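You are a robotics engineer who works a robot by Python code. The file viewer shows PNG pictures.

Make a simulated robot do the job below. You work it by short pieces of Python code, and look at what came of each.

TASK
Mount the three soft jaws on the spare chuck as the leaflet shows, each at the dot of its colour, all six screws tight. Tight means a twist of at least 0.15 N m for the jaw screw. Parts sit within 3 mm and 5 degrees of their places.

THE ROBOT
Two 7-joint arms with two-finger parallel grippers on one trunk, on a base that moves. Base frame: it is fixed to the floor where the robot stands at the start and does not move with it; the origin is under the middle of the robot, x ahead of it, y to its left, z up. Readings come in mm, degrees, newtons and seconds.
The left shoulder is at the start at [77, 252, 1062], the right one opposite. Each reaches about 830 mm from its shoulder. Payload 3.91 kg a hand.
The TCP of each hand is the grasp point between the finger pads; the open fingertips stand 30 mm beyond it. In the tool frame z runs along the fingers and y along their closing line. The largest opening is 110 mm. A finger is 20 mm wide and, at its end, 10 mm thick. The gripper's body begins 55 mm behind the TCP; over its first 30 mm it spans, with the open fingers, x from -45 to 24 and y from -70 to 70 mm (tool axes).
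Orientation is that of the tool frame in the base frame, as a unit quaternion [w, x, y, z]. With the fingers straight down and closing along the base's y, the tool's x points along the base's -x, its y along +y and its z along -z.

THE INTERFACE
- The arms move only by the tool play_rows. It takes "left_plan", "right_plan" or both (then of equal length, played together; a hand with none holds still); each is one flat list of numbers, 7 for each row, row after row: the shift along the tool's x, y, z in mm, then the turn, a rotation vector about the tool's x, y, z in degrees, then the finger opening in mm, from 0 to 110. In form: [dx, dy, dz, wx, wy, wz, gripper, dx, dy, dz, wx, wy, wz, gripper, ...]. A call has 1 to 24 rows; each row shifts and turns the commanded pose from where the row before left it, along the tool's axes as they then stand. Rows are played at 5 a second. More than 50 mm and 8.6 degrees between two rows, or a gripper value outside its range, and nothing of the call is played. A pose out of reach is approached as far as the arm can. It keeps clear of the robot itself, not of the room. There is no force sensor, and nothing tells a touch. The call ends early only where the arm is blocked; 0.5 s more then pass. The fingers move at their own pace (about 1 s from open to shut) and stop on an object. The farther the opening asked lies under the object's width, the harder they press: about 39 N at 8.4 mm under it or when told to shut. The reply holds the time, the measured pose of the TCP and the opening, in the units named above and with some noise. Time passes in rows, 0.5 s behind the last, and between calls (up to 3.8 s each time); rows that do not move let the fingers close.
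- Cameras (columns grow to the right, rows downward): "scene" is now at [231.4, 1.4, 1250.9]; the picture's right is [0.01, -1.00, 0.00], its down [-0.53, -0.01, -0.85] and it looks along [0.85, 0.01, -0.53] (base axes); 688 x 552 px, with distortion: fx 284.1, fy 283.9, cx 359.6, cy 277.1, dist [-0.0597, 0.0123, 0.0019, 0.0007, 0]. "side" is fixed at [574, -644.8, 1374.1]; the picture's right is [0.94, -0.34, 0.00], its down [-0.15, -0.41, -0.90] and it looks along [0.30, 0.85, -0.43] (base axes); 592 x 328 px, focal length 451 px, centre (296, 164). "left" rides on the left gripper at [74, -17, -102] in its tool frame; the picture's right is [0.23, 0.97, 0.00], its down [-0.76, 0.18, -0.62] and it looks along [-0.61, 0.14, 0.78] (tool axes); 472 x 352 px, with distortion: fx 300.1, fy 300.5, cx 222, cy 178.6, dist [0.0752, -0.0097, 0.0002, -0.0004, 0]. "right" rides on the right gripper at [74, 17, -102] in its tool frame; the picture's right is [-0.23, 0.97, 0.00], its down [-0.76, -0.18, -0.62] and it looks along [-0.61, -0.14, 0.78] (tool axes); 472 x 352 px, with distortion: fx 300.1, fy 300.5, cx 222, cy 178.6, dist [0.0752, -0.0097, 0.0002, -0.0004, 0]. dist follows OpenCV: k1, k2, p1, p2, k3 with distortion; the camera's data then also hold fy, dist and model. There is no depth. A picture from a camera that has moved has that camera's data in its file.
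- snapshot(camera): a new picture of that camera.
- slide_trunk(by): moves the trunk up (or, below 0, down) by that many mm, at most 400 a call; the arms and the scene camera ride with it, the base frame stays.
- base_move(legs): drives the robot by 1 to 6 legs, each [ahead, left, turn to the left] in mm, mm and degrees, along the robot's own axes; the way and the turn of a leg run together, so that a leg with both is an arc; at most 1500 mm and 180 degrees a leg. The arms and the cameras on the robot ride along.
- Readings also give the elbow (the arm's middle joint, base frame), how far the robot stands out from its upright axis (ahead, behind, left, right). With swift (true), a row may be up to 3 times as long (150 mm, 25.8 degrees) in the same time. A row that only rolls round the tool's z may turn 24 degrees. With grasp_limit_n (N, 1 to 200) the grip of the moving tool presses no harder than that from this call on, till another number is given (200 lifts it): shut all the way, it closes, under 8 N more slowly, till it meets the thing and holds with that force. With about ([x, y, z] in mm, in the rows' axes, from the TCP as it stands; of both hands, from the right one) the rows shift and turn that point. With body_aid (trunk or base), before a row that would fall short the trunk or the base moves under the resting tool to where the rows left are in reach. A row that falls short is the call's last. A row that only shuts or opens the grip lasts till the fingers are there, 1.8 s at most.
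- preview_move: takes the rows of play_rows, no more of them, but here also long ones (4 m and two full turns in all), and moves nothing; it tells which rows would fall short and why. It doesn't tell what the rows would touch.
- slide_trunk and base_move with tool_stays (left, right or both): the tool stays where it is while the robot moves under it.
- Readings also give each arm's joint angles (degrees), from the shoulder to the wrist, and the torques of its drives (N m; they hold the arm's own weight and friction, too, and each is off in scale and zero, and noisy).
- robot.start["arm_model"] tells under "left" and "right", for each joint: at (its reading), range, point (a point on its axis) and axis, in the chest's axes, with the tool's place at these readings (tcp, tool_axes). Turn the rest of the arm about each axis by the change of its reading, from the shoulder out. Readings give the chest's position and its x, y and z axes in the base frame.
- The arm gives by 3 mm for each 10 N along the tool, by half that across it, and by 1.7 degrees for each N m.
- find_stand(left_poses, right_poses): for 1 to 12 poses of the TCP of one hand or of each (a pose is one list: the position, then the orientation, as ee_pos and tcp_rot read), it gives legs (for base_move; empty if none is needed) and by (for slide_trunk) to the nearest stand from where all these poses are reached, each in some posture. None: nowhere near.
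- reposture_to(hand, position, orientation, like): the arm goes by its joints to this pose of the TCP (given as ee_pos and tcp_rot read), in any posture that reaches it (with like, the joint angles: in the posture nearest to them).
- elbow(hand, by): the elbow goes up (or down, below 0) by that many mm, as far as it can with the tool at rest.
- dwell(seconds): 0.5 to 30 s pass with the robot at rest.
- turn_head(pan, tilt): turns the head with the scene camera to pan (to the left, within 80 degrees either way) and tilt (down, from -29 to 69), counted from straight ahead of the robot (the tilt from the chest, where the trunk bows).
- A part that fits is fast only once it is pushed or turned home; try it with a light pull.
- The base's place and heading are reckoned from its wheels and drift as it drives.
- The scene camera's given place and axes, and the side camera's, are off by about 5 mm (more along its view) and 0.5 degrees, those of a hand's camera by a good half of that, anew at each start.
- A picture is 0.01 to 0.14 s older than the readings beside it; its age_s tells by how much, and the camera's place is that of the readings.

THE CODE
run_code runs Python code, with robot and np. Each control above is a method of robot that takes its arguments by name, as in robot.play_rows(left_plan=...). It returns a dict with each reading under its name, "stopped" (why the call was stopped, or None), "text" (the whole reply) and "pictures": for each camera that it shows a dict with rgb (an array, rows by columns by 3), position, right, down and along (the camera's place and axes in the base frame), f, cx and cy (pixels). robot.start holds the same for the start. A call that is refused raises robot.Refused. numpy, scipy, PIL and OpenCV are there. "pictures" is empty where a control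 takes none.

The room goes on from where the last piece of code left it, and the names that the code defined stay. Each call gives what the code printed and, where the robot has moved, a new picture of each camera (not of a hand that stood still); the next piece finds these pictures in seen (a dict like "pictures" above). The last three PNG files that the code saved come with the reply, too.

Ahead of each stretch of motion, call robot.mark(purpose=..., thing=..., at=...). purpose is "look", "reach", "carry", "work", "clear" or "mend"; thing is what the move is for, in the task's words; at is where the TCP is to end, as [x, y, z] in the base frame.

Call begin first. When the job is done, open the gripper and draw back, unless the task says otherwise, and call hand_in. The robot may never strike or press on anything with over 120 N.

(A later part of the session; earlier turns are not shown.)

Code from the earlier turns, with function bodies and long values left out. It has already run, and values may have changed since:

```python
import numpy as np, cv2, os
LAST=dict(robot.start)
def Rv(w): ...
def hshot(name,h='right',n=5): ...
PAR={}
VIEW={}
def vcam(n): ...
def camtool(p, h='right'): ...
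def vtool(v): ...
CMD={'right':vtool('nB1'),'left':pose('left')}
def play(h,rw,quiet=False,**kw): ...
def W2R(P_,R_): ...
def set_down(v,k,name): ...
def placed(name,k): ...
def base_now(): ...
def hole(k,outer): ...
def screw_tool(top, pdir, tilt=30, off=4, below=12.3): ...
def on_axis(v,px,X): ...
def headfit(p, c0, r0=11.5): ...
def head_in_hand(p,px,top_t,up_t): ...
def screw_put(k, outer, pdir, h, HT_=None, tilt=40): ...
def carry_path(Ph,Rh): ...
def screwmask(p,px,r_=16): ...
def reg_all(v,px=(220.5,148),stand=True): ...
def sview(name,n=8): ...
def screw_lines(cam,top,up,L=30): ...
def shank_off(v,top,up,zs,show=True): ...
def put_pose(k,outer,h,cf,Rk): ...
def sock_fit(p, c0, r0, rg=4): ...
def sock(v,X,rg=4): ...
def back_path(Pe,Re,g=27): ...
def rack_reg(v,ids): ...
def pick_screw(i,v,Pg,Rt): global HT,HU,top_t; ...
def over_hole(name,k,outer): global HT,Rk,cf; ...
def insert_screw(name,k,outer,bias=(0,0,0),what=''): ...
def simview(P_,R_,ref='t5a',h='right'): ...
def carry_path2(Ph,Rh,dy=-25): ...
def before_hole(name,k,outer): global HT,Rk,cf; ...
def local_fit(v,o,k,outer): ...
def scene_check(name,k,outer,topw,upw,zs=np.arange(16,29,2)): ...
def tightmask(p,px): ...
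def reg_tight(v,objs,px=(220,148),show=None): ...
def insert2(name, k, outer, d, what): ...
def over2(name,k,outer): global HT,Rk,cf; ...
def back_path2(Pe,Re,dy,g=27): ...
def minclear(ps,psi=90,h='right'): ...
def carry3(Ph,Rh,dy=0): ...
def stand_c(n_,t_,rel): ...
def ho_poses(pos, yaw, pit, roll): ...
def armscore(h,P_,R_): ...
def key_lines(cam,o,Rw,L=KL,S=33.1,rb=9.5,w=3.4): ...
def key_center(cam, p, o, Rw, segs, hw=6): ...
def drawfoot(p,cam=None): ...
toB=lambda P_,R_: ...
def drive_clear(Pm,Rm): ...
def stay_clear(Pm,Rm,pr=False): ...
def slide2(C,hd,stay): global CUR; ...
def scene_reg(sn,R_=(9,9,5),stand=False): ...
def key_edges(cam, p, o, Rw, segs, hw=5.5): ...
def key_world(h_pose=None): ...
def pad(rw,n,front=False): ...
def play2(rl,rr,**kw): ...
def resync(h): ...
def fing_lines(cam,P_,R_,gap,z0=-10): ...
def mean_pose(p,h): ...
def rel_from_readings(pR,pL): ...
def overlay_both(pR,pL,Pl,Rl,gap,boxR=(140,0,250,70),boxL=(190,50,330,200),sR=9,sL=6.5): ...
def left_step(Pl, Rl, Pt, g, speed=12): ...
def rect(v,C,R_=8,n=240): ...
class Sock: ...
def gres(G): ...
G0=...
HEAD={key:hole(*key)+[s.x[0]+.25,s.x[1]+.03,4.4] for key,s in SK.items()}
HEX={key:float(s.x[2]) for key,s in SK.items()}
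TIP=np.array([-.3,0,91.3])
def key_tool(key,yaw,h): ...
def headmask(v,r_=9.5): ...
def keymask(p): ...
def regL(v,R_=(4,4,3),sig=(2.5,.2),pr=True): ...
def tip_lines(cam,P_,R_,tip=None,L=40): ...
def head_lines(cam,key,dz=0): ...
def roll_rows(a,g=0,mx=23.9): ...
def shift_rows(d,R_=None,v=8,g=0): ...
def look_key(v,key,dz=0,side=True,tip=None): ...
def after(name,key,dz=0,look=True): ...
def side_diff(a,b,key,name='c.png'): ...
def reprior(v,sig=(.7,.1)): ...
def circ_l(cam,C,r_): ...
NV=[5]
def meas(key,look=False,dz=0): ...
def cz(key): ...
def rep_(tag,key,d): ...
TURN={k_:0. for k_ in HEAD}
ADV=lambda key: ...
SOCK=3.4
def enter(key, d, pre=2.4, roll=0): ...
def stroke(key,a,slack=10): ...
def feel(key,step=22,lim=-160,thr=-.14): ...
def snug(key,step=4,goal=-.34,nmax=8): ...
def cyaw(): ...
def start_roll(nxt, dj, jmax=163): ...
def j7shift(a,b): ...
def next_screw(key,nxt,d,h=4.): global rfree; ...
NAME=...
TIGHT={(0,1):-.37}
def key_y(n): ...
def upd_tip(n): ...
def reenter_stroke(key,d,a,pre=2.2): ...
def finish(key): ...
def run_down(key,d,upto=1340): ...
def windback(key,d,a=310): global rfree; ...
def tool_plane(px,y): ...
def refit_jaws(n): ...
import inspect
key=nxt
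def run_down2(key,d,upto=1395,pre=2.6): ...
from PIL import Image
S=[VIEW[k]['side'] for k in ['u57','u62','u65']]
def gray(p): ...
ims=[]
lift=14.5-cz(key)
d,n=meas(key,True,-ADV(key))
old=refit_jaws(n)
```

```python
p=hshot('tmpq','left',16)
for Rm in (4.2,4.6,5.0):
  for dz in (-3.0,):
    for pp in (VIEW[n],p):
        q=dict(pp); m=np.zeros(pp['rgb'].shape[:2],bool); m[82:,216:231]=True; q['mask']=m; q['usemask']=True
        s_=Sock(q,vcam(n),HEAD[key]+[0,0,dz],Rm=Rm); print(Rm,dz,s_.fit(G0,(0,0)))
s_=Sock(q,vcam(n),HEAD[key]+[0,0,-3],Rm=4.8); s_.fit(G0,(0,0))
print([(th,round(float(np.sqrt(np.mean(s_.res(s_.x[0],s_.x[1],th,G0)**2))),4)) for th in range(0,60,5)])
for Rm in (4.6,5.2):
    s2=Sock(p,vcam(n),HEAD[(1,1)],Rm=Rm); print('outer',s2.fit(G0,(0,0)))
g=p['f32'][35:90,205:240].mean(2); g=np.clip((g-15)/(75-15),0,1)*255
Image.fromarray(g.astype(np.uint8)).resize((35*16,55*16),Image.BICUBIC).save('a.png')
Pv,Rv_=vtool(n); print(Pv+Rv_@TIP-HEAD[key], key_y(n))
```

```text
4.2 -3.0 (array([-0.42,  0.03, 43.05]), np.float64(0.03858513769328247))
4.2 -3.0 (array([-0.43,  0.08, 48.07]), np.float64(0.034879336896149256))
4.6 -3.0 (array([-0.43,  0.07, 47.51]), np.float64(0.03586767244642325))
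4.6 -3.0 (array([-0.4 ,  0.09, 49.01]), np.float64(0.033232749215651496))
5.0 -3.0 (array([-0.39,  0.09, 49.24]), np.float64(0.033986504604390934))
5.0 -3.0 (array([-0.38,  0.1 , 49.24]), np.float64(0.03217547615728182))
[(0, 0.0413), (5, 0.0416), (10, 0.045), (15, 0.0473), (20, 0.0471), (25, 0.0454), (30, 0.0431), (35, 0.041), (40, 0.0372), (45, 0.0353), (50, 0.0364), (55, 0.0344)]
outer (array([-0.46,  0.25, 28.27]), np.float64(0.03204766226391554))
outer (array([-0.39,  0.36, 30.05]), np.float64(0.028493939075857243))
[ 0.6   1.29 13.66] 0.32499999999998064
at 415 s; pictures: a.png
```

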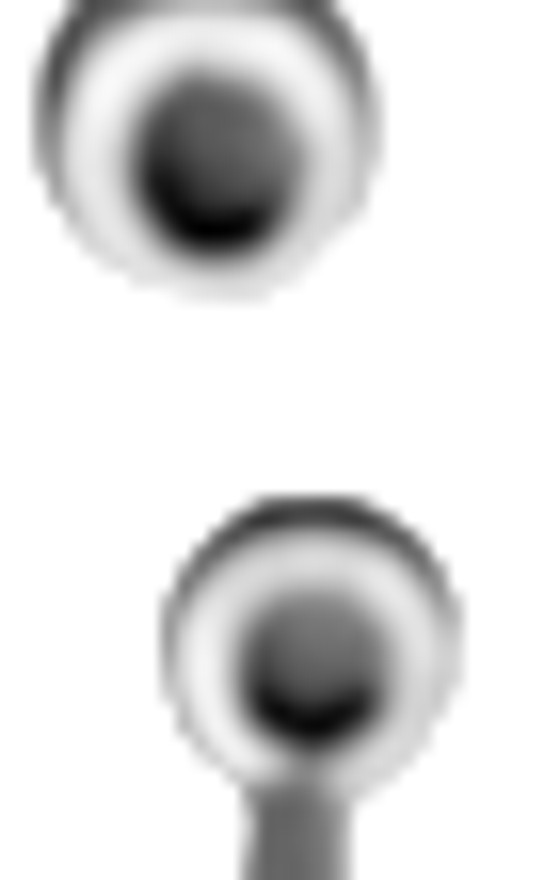

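```python
for o in ('JR','JB'): PAR['o_'+o][:]=old[o]
reprior(n); regL(n,R_=(2,2,2),sig=(1.5,.12),pr=False)
q=dict(p); q['mask']=m; q['usemask']=True
x0,_=Sock(q,vcam(n),HEAD[key]+[0,0,-3],Rm=5).fit(G0,(0,0)); x1,_=Sock(p,vcam(n),HEAD[(1,1)]).fit(G0,(0,0))
d=upd_tip(n)-HEAD[key]; print(x0,x1,d,TIP)
HEAD[key][:2]+=x0[:2]+[.15,.1]; HEAD[(1,1)][:2]+=x1[:2]+[.1,0]; HEX[(1,1)]=32.
d=upd_tip(n)-HEAD[key]; print(d)
R_=CMD['left'][1]@Rv([0,0,-5.5])
rw=shift_rows([-d[0]+.3,-d[1]+.3,-ADV(key)+1.6-d[2]-.6],v=5.5); rw=np.array(rw,float); rw[0,5]=-5.5
rw[1:,:3]=rw[1:,:3]@Rv([0,0,-5.5])
print(rw)
play('left',rw,quiet=True); rfree=LAST; d,n=meas(key,True,-ADV(key)); rep_('over',key,d); print(cyaw())
```

```text
[-0.4   0.08 48.98] [-0.41  0.36 29.58] [ 0.67  1.33 13.47] [-0.3   0.41 91.3 ]
[ 0.92  1.15 13.47]
[[ 0.33  0.1   5.16  0.    0.   -5.5   0.  ]
 [ 0.32  0.14  5.16  0.    0.    0.    0.  ]
 [ 0.32  0.14  5.16  0.    0.    0.    0.  ]]
over t=416.3 J7=146.2 tq7=0.0 F=[0. 0. 0.] tip=[ 0.36 -0.45 -1.84] cmdz=-0.97 gap=5.5 turned=893
77.06286275962938
at 416 s; pictures: scene, left, side, a.png, b.png
```

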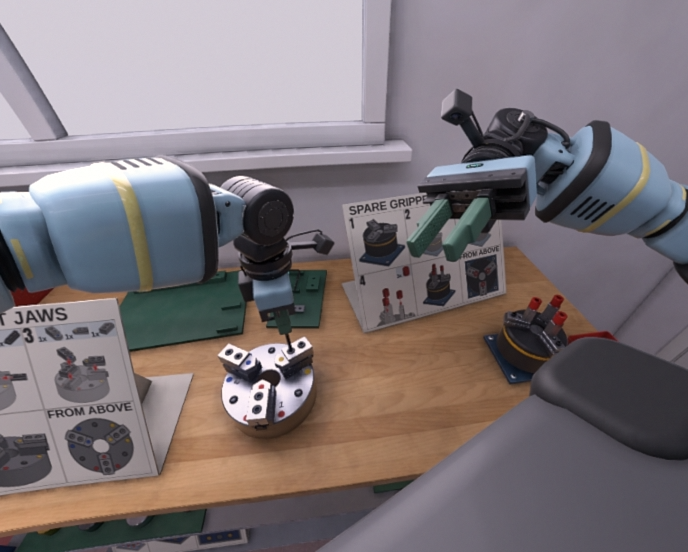

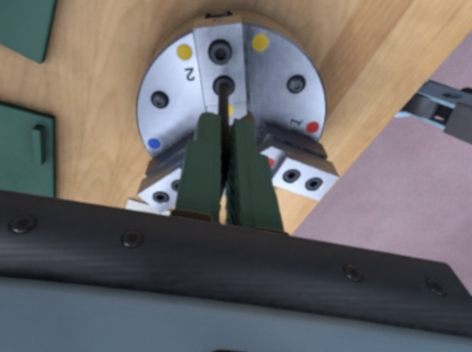

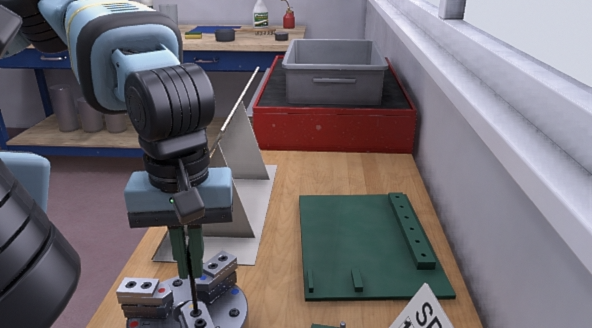

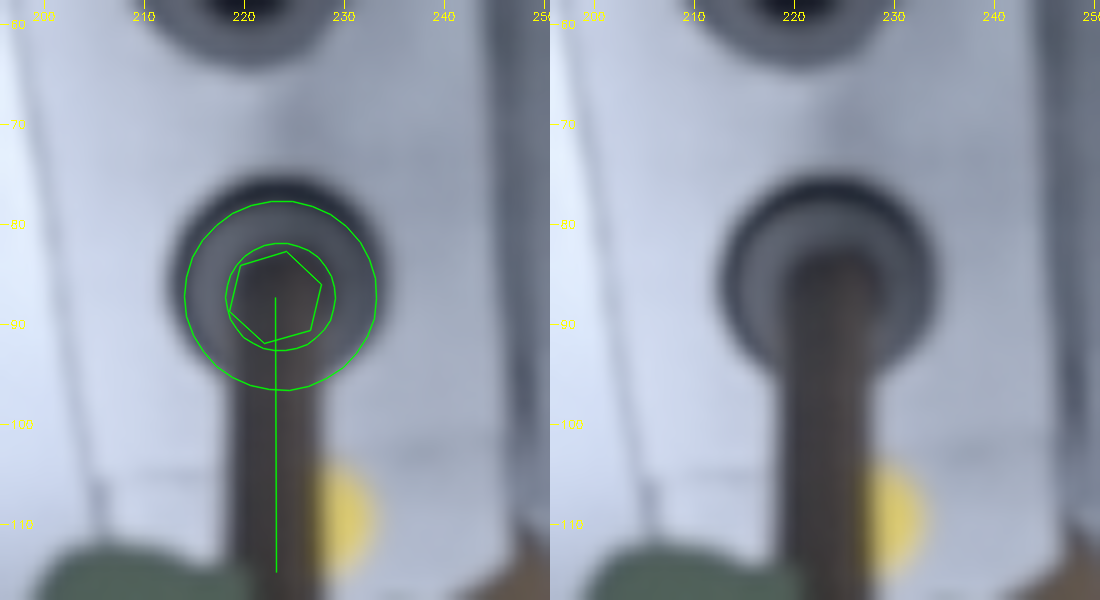

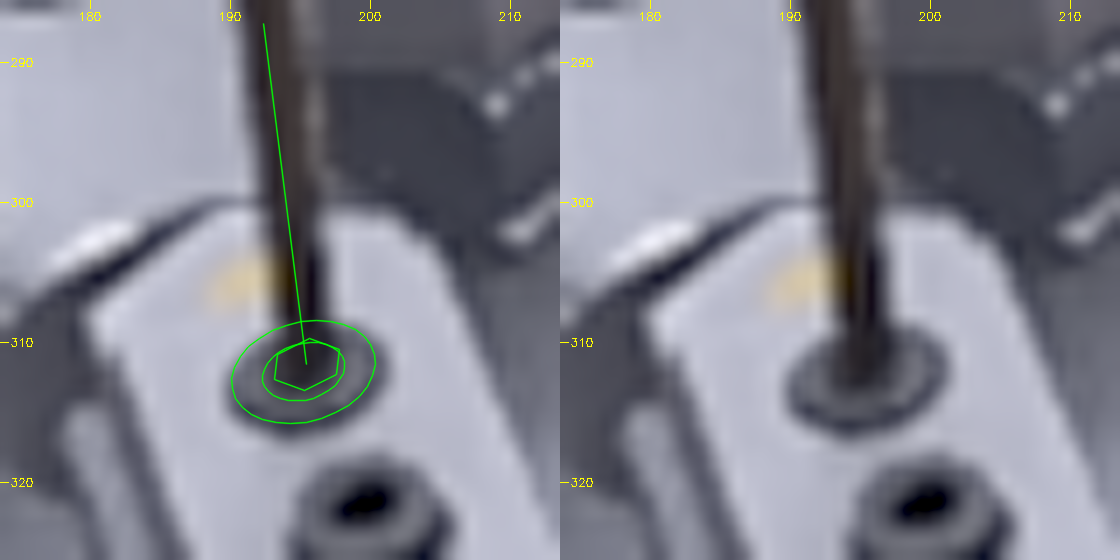

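```python
robot.mark(purpose='work',thing='tighten the '+NAME[key],at=[float(x) for x in W2R(*key_tool(key,0,-8.4))[0]])
ok,d=enter(key,d+[0,-.1,0],pre=2.4)
print(ok)
if ok:
    d=stroke(key,min(310,LAST['left_joint angles'][6]+163)); d,n=meas(key,True,-ADV(key))
```

```text
in t=417.4 J7=146.2 tq7=0.01 F=[ 0.49  0.71 -0.21] tip=[-0.25  0.47 -8.37] cmdz=-7.93 gap=5.5 turned=893
True
turn t=420.4 J7=-158.2 tq7=0.0 F=[-5.55  0.26  3.24] tip=[ 0.03  0.18 -8.24] cmdz=-7.93 gap=5.5 turned=1192
at 420 s; pictures: scene, left, side, a.png, b.png
```

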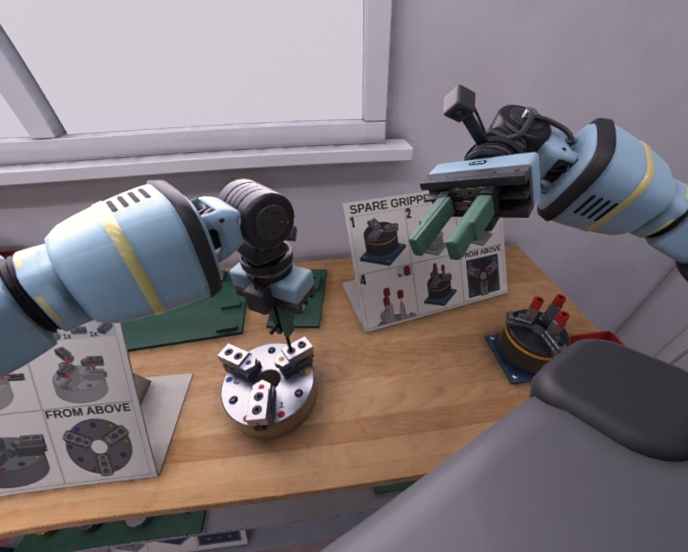

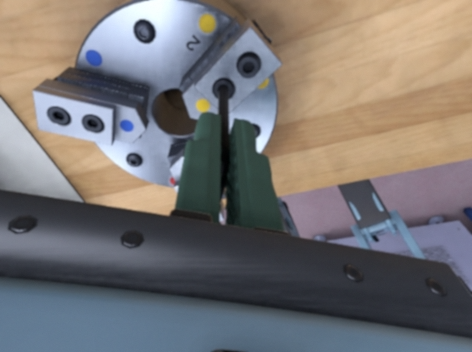

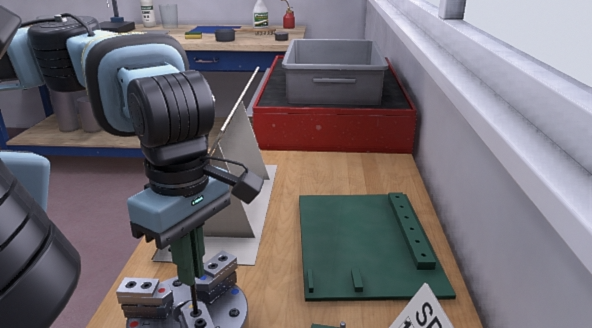

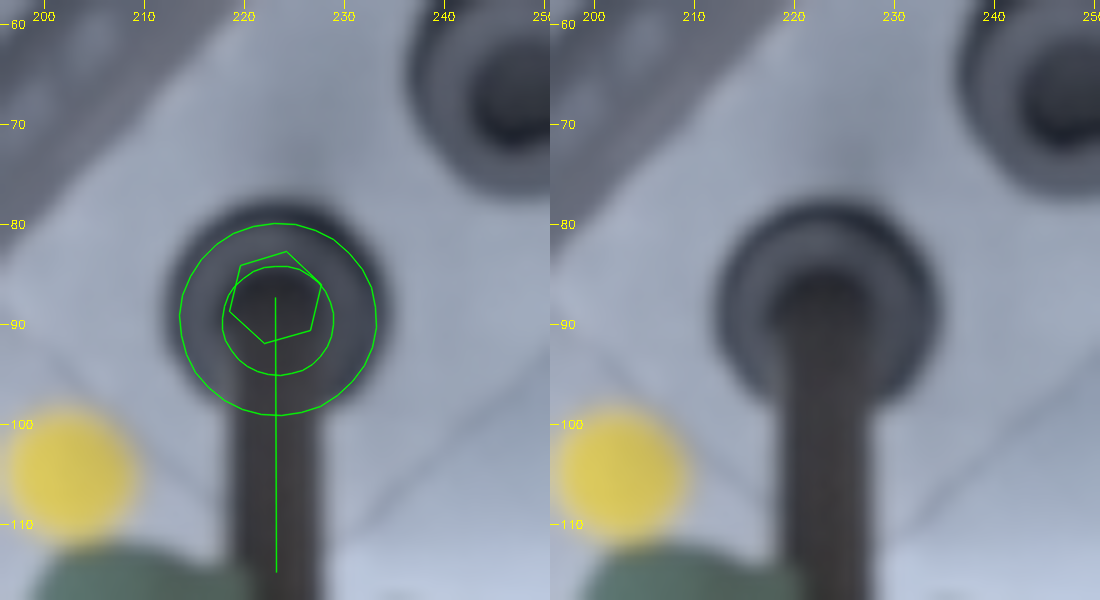

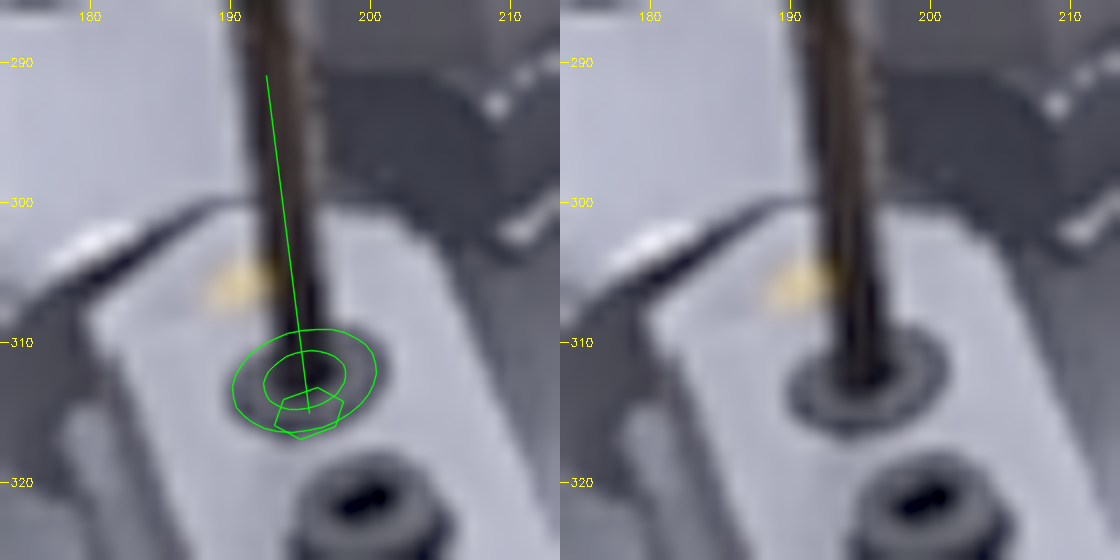

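```python
g=gray(VIEW[n]['side']); print(np.round(g[308:320,193:198].mean(1),1))
d=windback(key,d)
c=d.copy(); c[:2]*=.5
ok,d=enter(key,c,pre=2.2); print(ok)
if ok:
    play('left',roll_rows(120),quiet=True); TURN[key]+=110; print(TURN[key],LAST['left_joint torques'][6],LAST['left_joint angles'][6])
    if LAST['left_joint torques'][6]>-.1:
        ok=finish(key); print('finish',ok)
d,n=meas(key,True,-ADV(key)); rep_('now',key,d)
```

```text
[ 29.2  23.8  22.5  15.9  13.   17.3  37.9  48.5  40.2  94.8 125.9 107.8]
back t=423.8 J7=146.8 tq7=0.02 F=[0. 0. 0.] tip=[-0.98  0.35 -2.6 ] cmdz=-0.74 gap=5.5 turned=1192
in t=424.6 J7=146.5 tq7=0.06 F=[ 1.12 -2.43 -7.82] tip=[-0.17  0.24 -5.23] cmdz=-7.77 gap=5.5 turned=1192
False
now t=424.6 J7=146.5 tq7=0.06 F=[ 1.12 -2.43 -7.82] tip=[-0.17  0.24 -5.24] cmdz=-7.77 gap=5.5 turned=1192
at 425 s; pictures: scene, left, side, a.png, b.png
```

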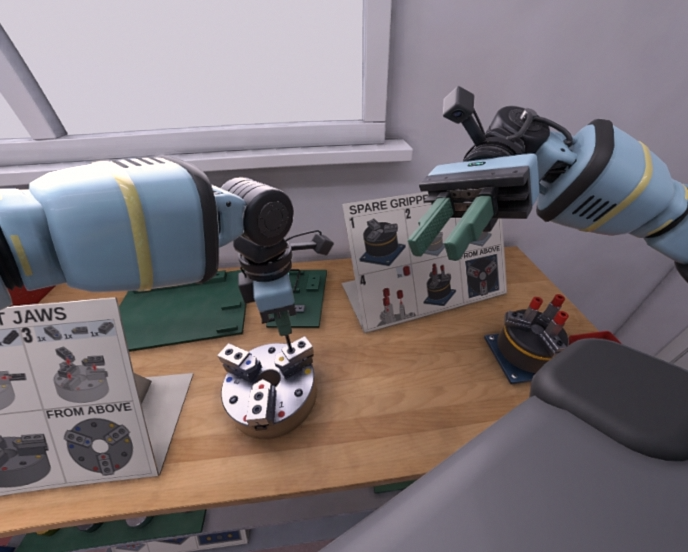

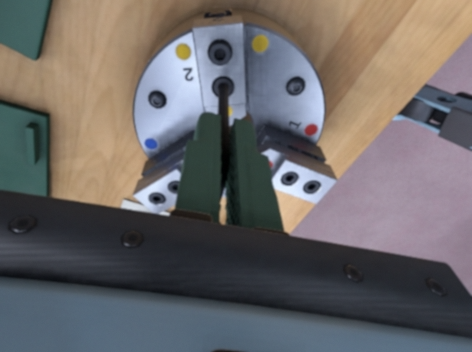

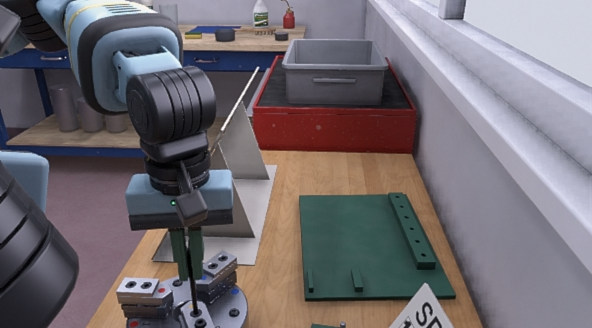

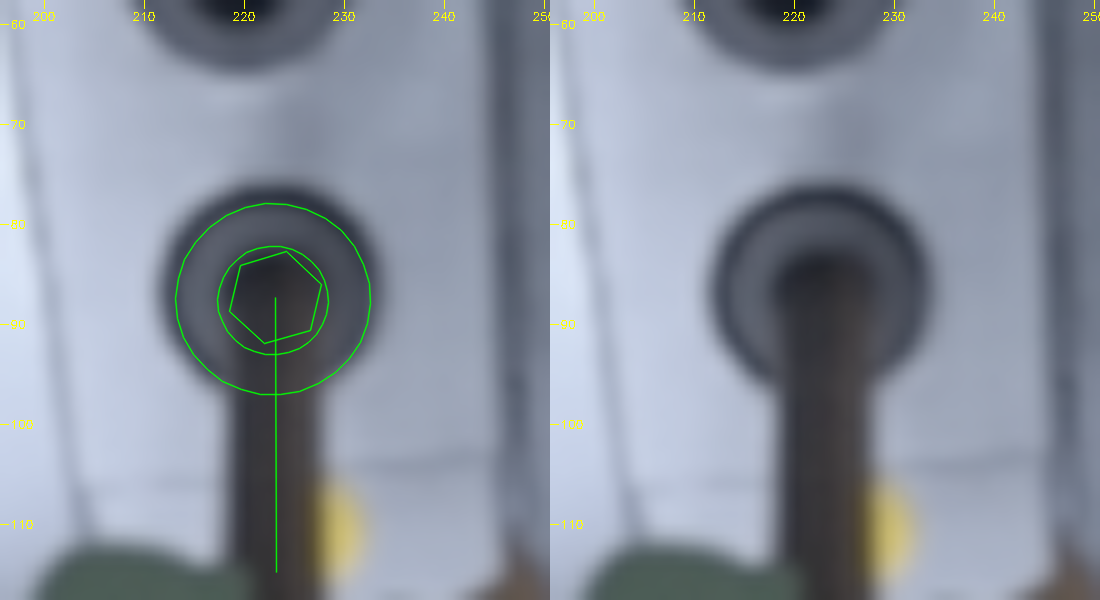

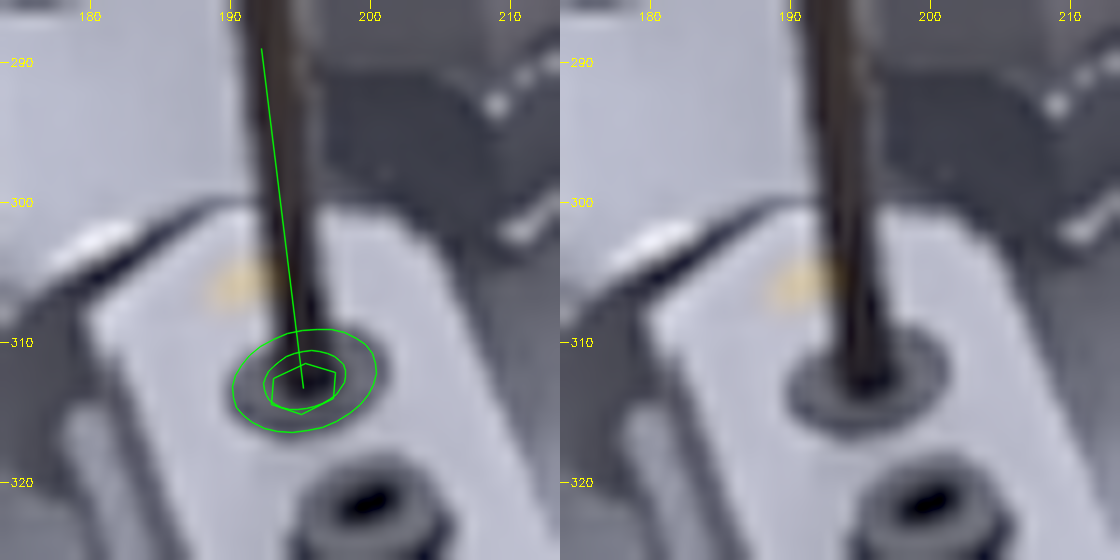

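```python
play('left',roll_rows(24),quiet=True); TURN[key]+=14; d,n=meas(key); rep_('turn',key,d); print(LAST['left_ee_pos'],CMD['left'][0])
```

```text
turn t=425.3 J7=124.0 tq7=-0.03 F=[-0.4  -1.04 -0.45] tip=[-0.02  0.31 -9.05] cmdz=-7.77 gap=5.5 turned=1206
[608.9, -189.6, 1035.4] [ 609.27 -191.57 1036.89]
at 425 s; pictures: scene, left, side
```

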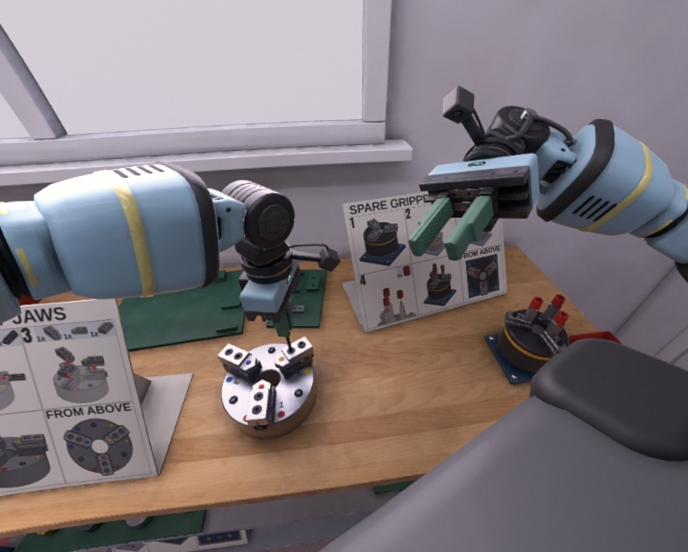

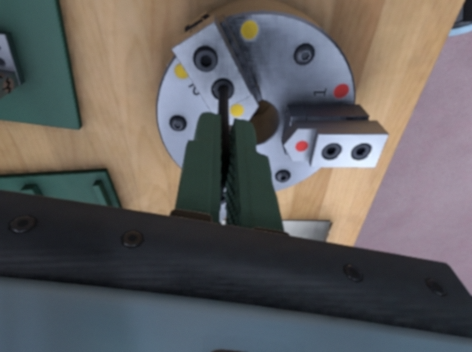

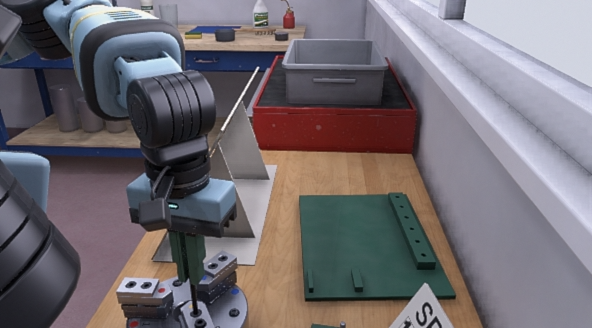

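```python
play('left',roll_rows(120),quiet=True); TURN[key]+=120; print(TURN[key],LAST['left_joint torques'][6],LAST['left_joint angles'][6],LAST['left_finger_gap'])
if LAST['left_joint torques'][6]>-.1:
    ok=finish(key); print('finish',ok)
d,n=meas(key,True,-ADV(key)); rep_('now',key,d)
```

```text
1326.4 -0.02 6.6 5.5
  step turned=1348 J7=-15.4 tq7=-0.02 gap=5.5
  step turned=1370 J7=-37.2 tq7=-0.04 gap=5.5
  step turned=1392 J7=-58.9 tq7=-0.03 gap=5.5
  step turned=1414 J7=-80.5 tq7=-0.06 gap=5.5
  step turned=1436 J7=-102.4 tq7=-0.09 gap=5.5
  step turned=1458 J7=-123.8 tq7=-0.36 gap=5.7
finish True
now t=430.8 J7=-123.8 tq7=-0.36 F=[-6.23 -0.84 -1.59] tip=[ 0.5   0.25 -8.14] cmdz=-7.77 gap=5.7 turned=1458
at 431 s; pictures: scene, left, side, a.png, b.png
```

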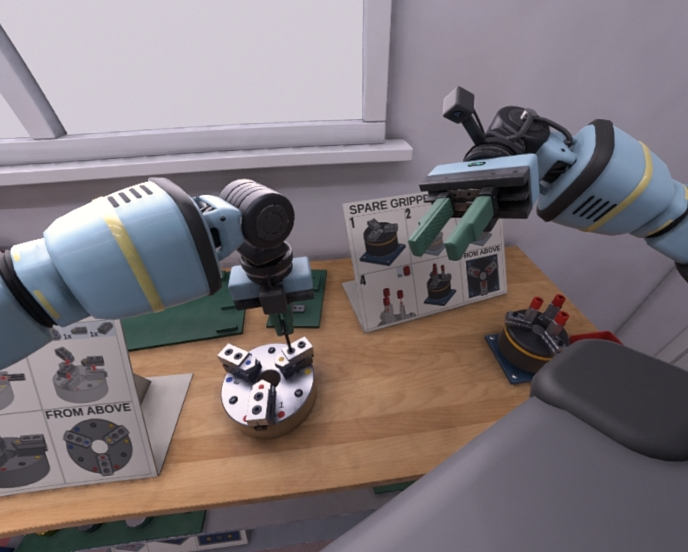

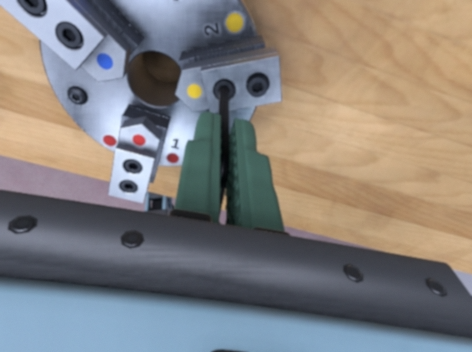

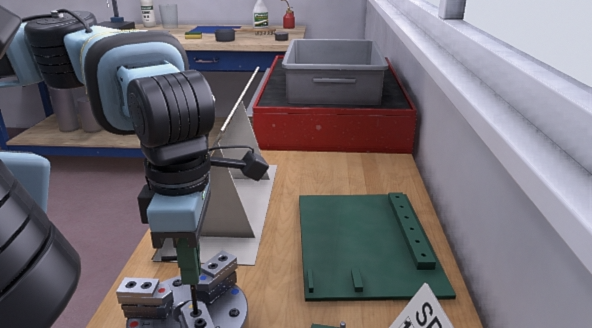

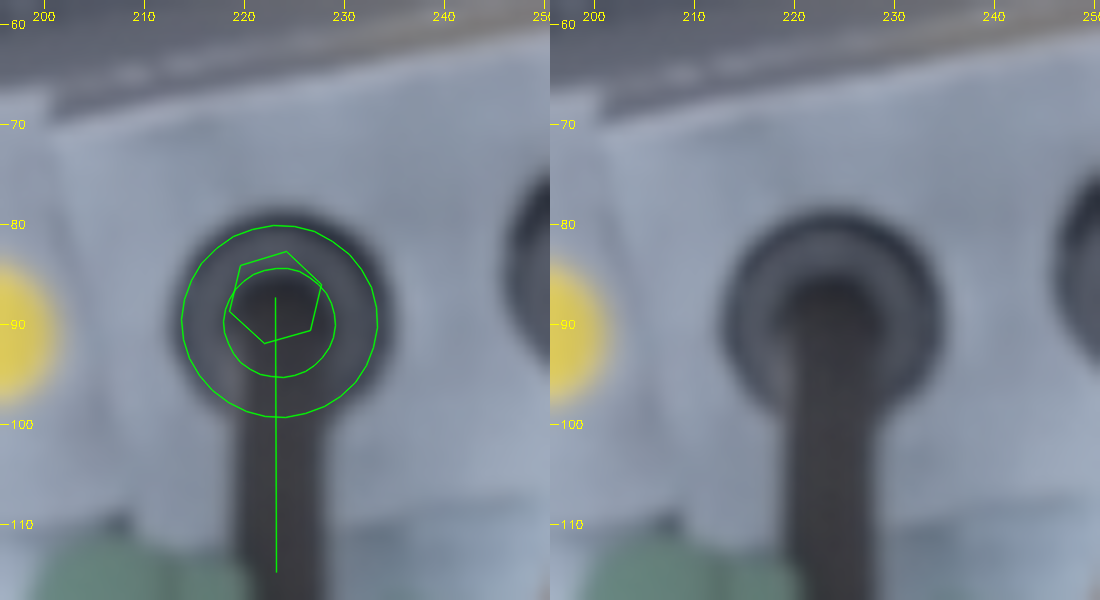

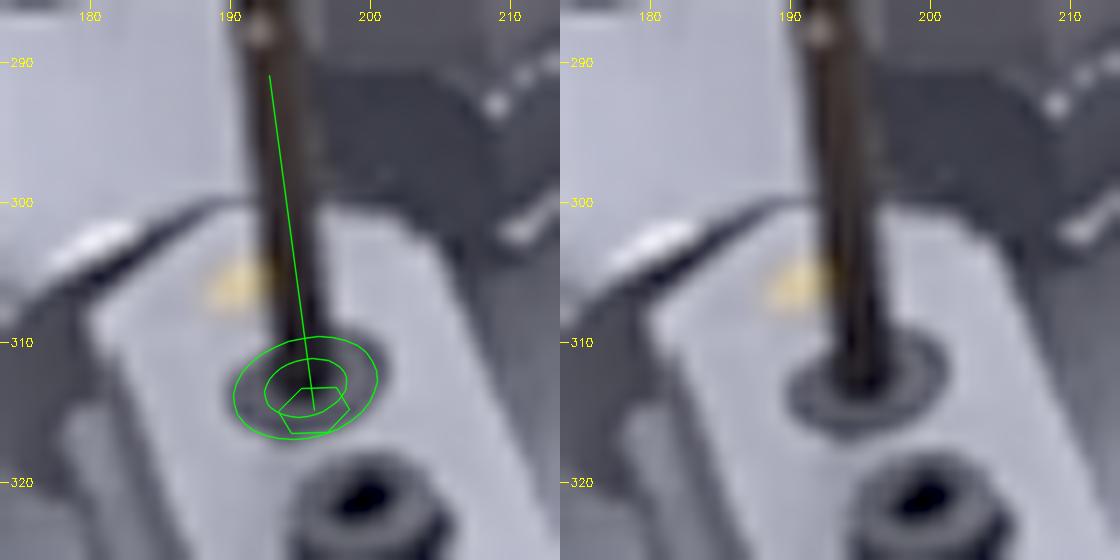

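```python
TIGHT[(2,1)]=-.36; TIGHT[(1,0)]=-.36
old=refit_jaws(n)
for o in old: PAR['o_'+o][:]=old[o]
regL(n,R_=(2,2,2),sig=(1.5,.12),pr=False)
for nm in ('u%d'%i for i in range(NV[0]-5,NV[0]+1)):
    print(nm,Sock(VIEW[nm],vcam(nm),HEAD[(1,1)]).fit(G0,(0,0)))
print(start_roll((1,1),j7shift(key,(1,1))), j7shift(key,(1,1)), LAST['left_joint angles'][6])
```

```text
JR change [-0.2   0.57  0.04  0.36] vs nominal (array([-0.32,  0.7 , -0.98]), np.float64(0.35429534558102205)) 60 [0.14 0.13 0.1  0.22]
JY change [-0.25 -0.03 -0.02  0.07] vs nominal (array([-0.43, -0.12, -1.  ]), np.float64(-0.49293396595882655)) 53 [0.12 0.11 0.1  0.17]
JB change [ 0.45  0.07 -0.   -0.53] vs nominal (array([-0.85,  0.03, -0.99]), np.float64(-0.6841373996995515)) 46 [0.12 0.14 0.1  0.2 ]
u70 (array([ 0.23,  0.5 , 36.59]), np.float64(0.05226714942076066))
u71 (array([-0.09, -0.15, 32.07]), np.float64(0.0331465324645508))
u72 (array([ 0.46, -0.29, 36.29]), np.float64(0.030629439348595428))
u73 (array([ 0.42, -0.27, 35.78]), np.float64(0.030574218669241468))
u74 (array([ 0.07, -0.21, 35.11]), np.float64(0.03431951654080865))
u75 (array([-0.56, -0.12, 27.44]), np.float64(0.04990242602773712))
-259.8371372403704 -1.4778778059156537 -123.8
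at 431 s; pictures: none, as the robot has not moved
```

```python
HEX[(1,1)]=34.; HEAD[(1,1)][:2]+=[.1,-.2]
nxt=(1,1); d=next_screw(key,nxt,d,h=4); key=nxt; n='u%d'%NV[0]; d=upd_tip(n)-HEAD[key]; print(d,TIP,LAST['left_joint angles'])
```

```text
roll -262 rows 18
over t=434.8 J7=131.5 tq7=-0.04 F=[0. 0. 0.] tip=[0.38 0.42 2.56] cmdz=5.00 gap=5.3 turned=0
yaw 63.70000000000151 hex 34.0 elbow [470.3, 56.0, 1292.8]
[0.47 0.38 2.56] [-0.3   0.31 91.3 ] [128.3, -13.1, -112.9, 61.5, 120.1, -76.8, 131.5]
at 435 s; pictures: scene, left, side, a.png, b.png
```

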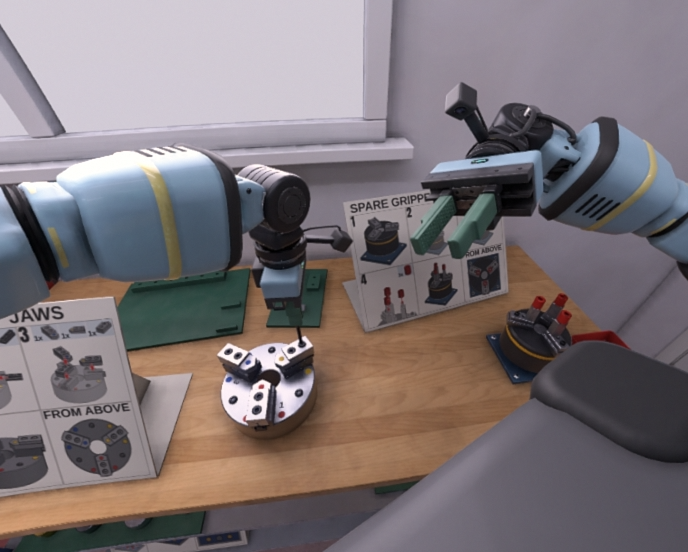

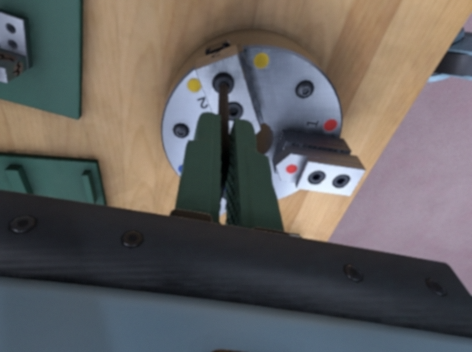

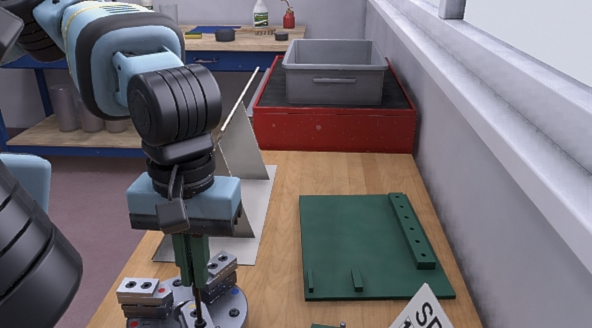

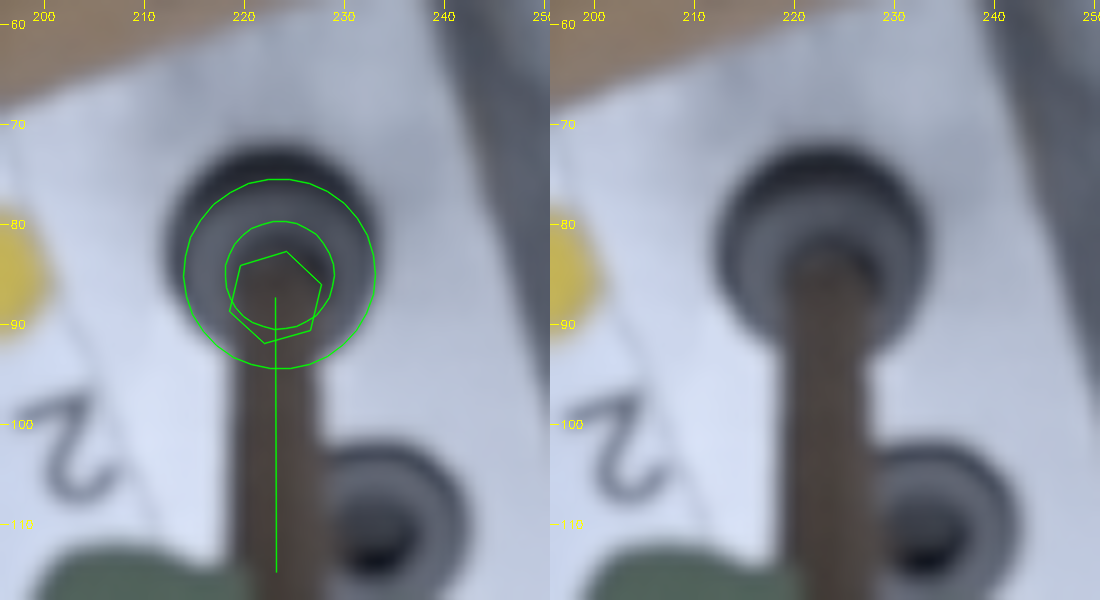

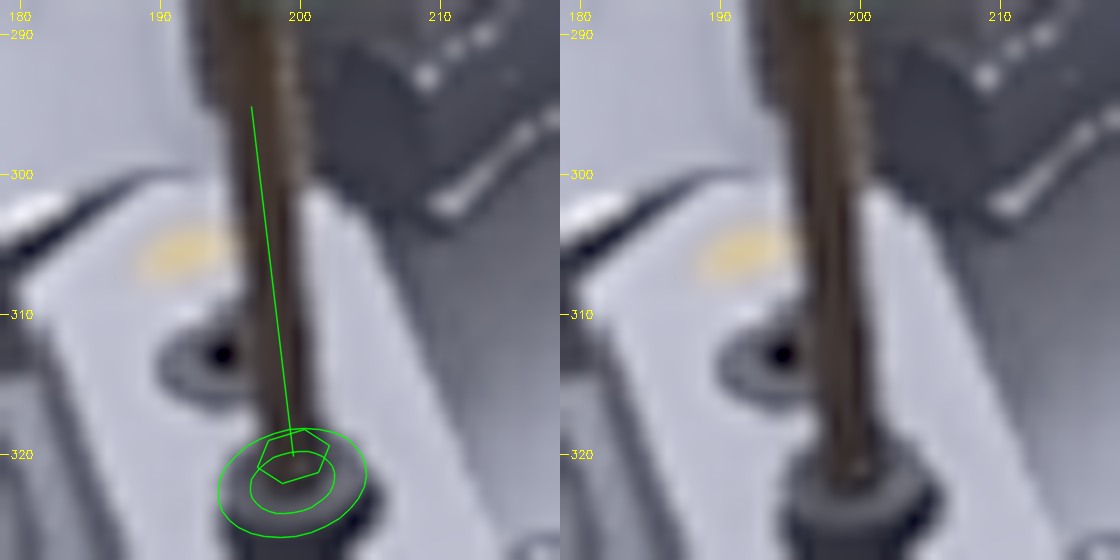

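```python
def enter2(key,d,corr=0.,pre=1.8):
    c=d.copy(); c[:2]*=corr
    tgt=-ADV(key)-SOCK-pre; up=c[2]+ADV(key); dz1=max(up-1.2,0)
    rw=np.r_[shift_rows([-c[0],-c[1],-dz1],v=4),shift_rows([0,0,tgt-c[2]+dz1],v=3.6)] if dz1>.2 else shift_rows([-c[0],-c[1],tgt-c[2]],v=3.6)
    play('left',rw,quiet=True); d2,n=meas(key); rep_('in',key,d2); used=0
    if d2[2]>-ADV(key)-SOCK+1.0:
        play('left',roll_rows(24),quiet=True); used=24; d2,n=meas(key); rep_('wiggle',key,d2)
    return d2[2]<-ADV(key)-SOCK+1.0,d2,used
robot.mark(purpose='work',thing='tighten the '+NAME[key],at=[float(x) for x in W2R(*key_tool(key,0,-8.4))[0]])
ok,d,used=enter2(key,d,0.)
if ok:
    a=LAST['left_joint angles'][6]+163; TURN[key]+=used; d=stroke(key,a)
    d=windback(key,d,a=308)
    d,n=meas(key,True,-ADV(key))
```

```text
in t=435.6 J7=131.4 tq7=0.05 F=[ 0.78 -1.67 -9.31] tip=[1.09 0.24 0.5 ] cmdz=-2.76 gap=5.3 turned=0
wiggle t=436.4 J7=108.7 tq7=-0.05 F=[-0.3  -0.73 -8.99] tip=[1.1  0.   0.25] cmdz=-2.76 gap=5.3 turned=0
at 436 s; pictures: scene, left, side
```

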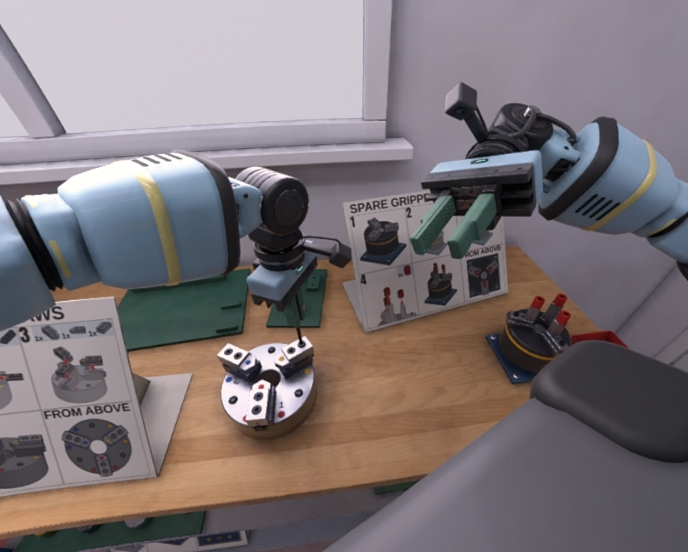

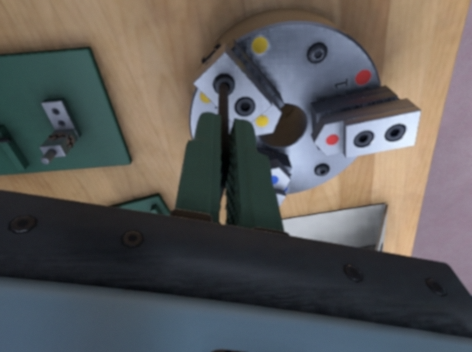

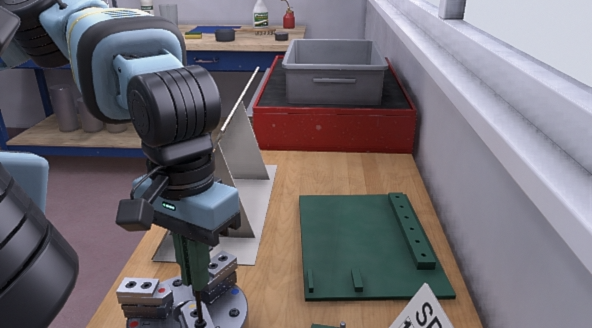

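```python
d,n=meas(key,True,0); print(d, LAST['left_ee_pos'],CMD['left'][0], upd_tip(n)-HEAD[key],TIP)
```

```text
[1.09 0.   0.24] [612.6, -214.9, 1044.5] [ 611.66 -213.68 1041.9 ] [1.03 0.07 0.24] [-0.3   0.41 91.3 ]
at 436 s; pictures: a.png, b.png
```

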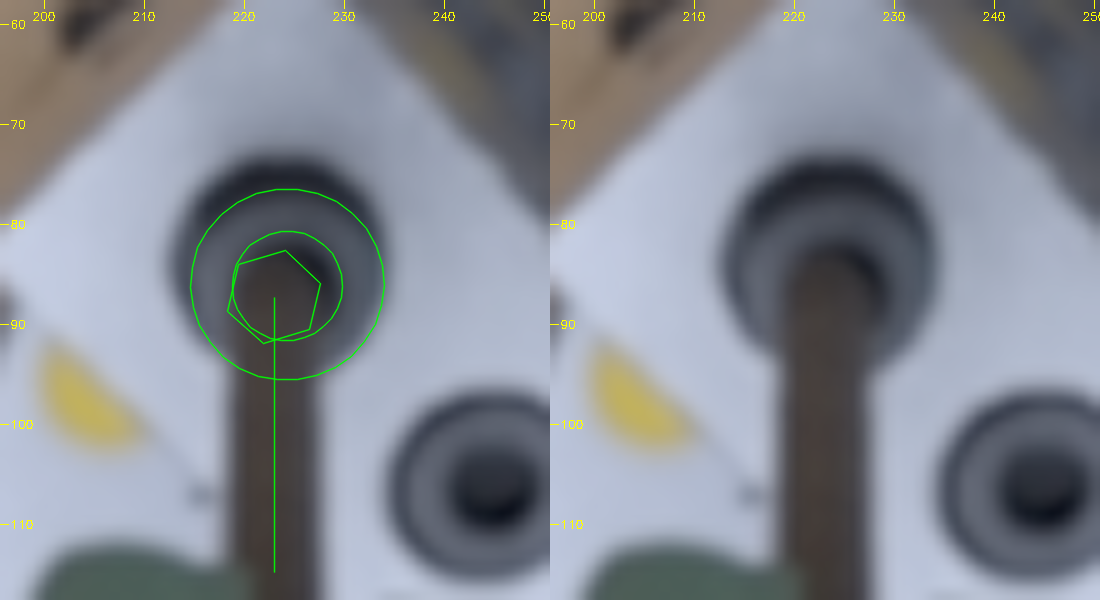

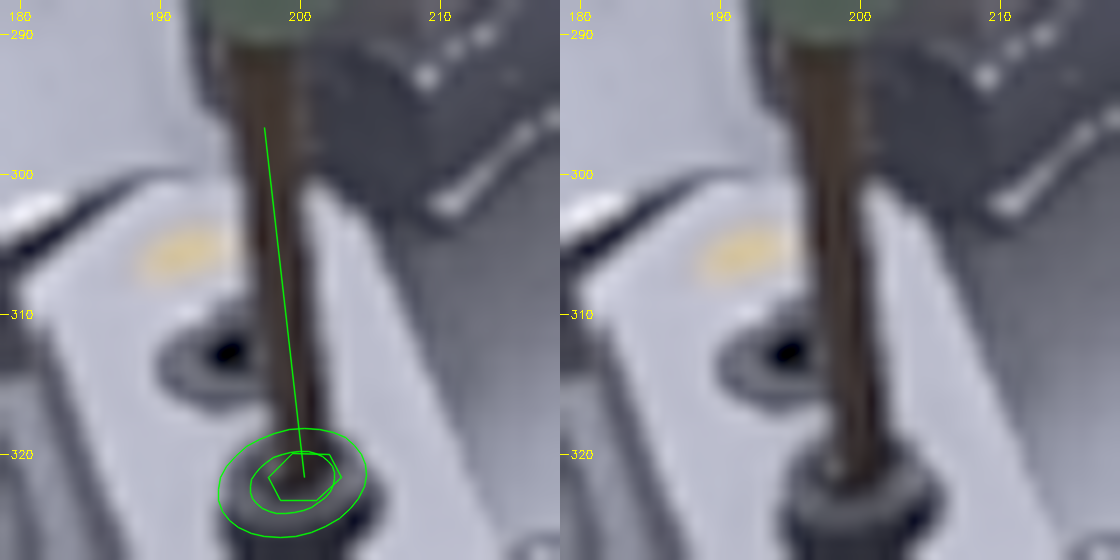

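```python
play('left',np.r_[shift_rows([0,0,2.6],v=4),shift_rows([-.95,.05,0],v=4),shift_rows([0,0,-4.2],v=2.2)],quiet=True)
d,n=meas(key,True,0); rep_('in',key,d)
```

```text
in t=437.3 J7=108.6 tq7=-0.02 F=[ -0.1   -1.72 -11.65] tip=[0.41 0.89 0.08] cmdz=-4.36 gap=5.3 turned=0
at 437 s; pictures: scene, side, a.png, b.png
```

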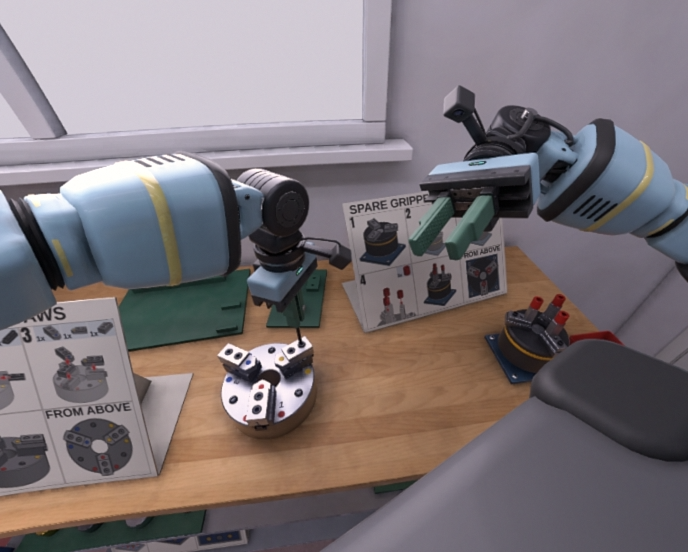

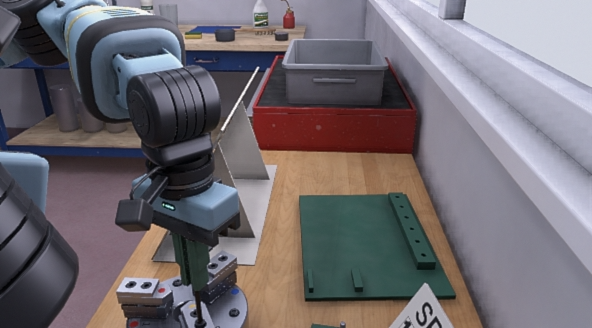

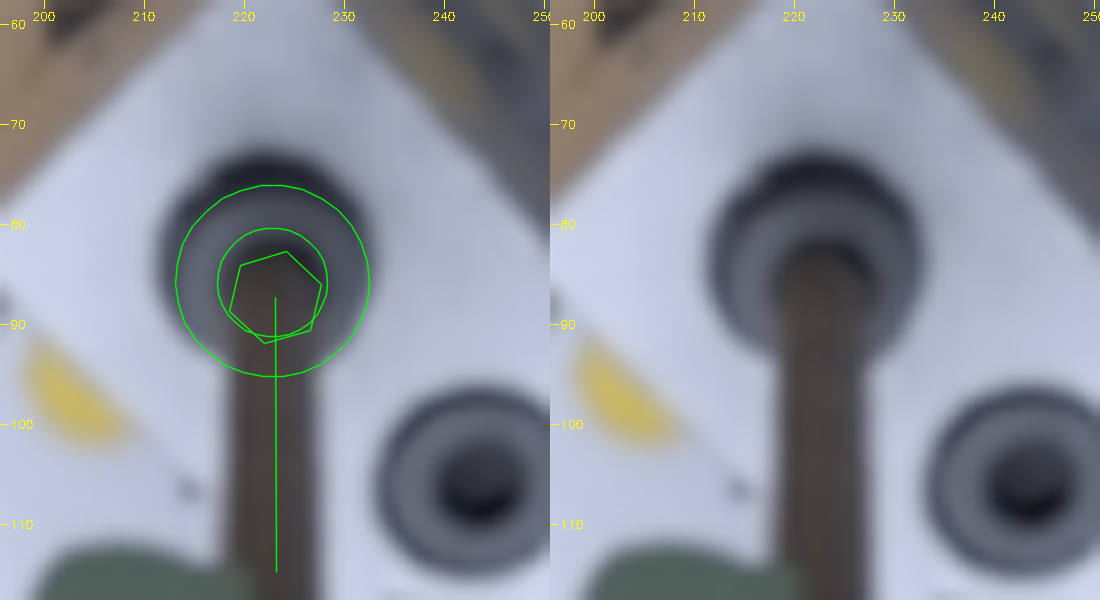

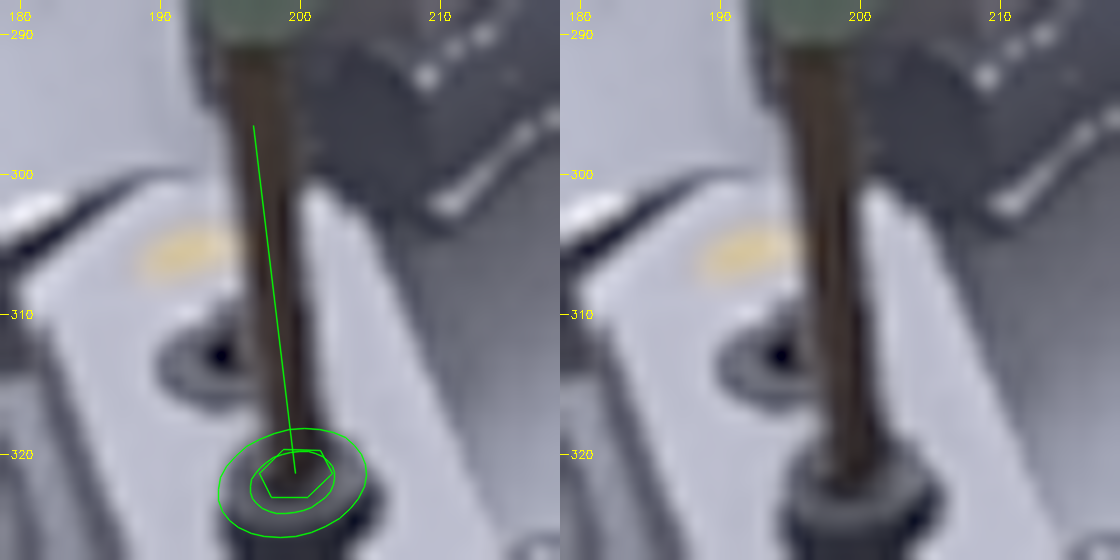

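```python
R_=CMD['left'][1]
r1=np.array(shift_rows([-.55,-1.15,0],R_,v=4),float); r1[0,5]=6
R2_=R_@Rv([0,0,6]); r2=np.array(shift_rows([.2,.35,0],R2_,v=4),float); r2[0,5]=8
play('left',np.r_[r1,r2],quiet=True)
d,n=meas(key,True,0); rep_('in',key,d)
```

```text
in t=438.3 J7=95.2 tq7=-0.04 F=[ -1.81  -1.73 -10.61] tip=[0.6  0.6  0.17] cmdz=-4.36 gap=5.3 turned=0
at 438 s; pictures: scene, left, side, a.png, b.png
```

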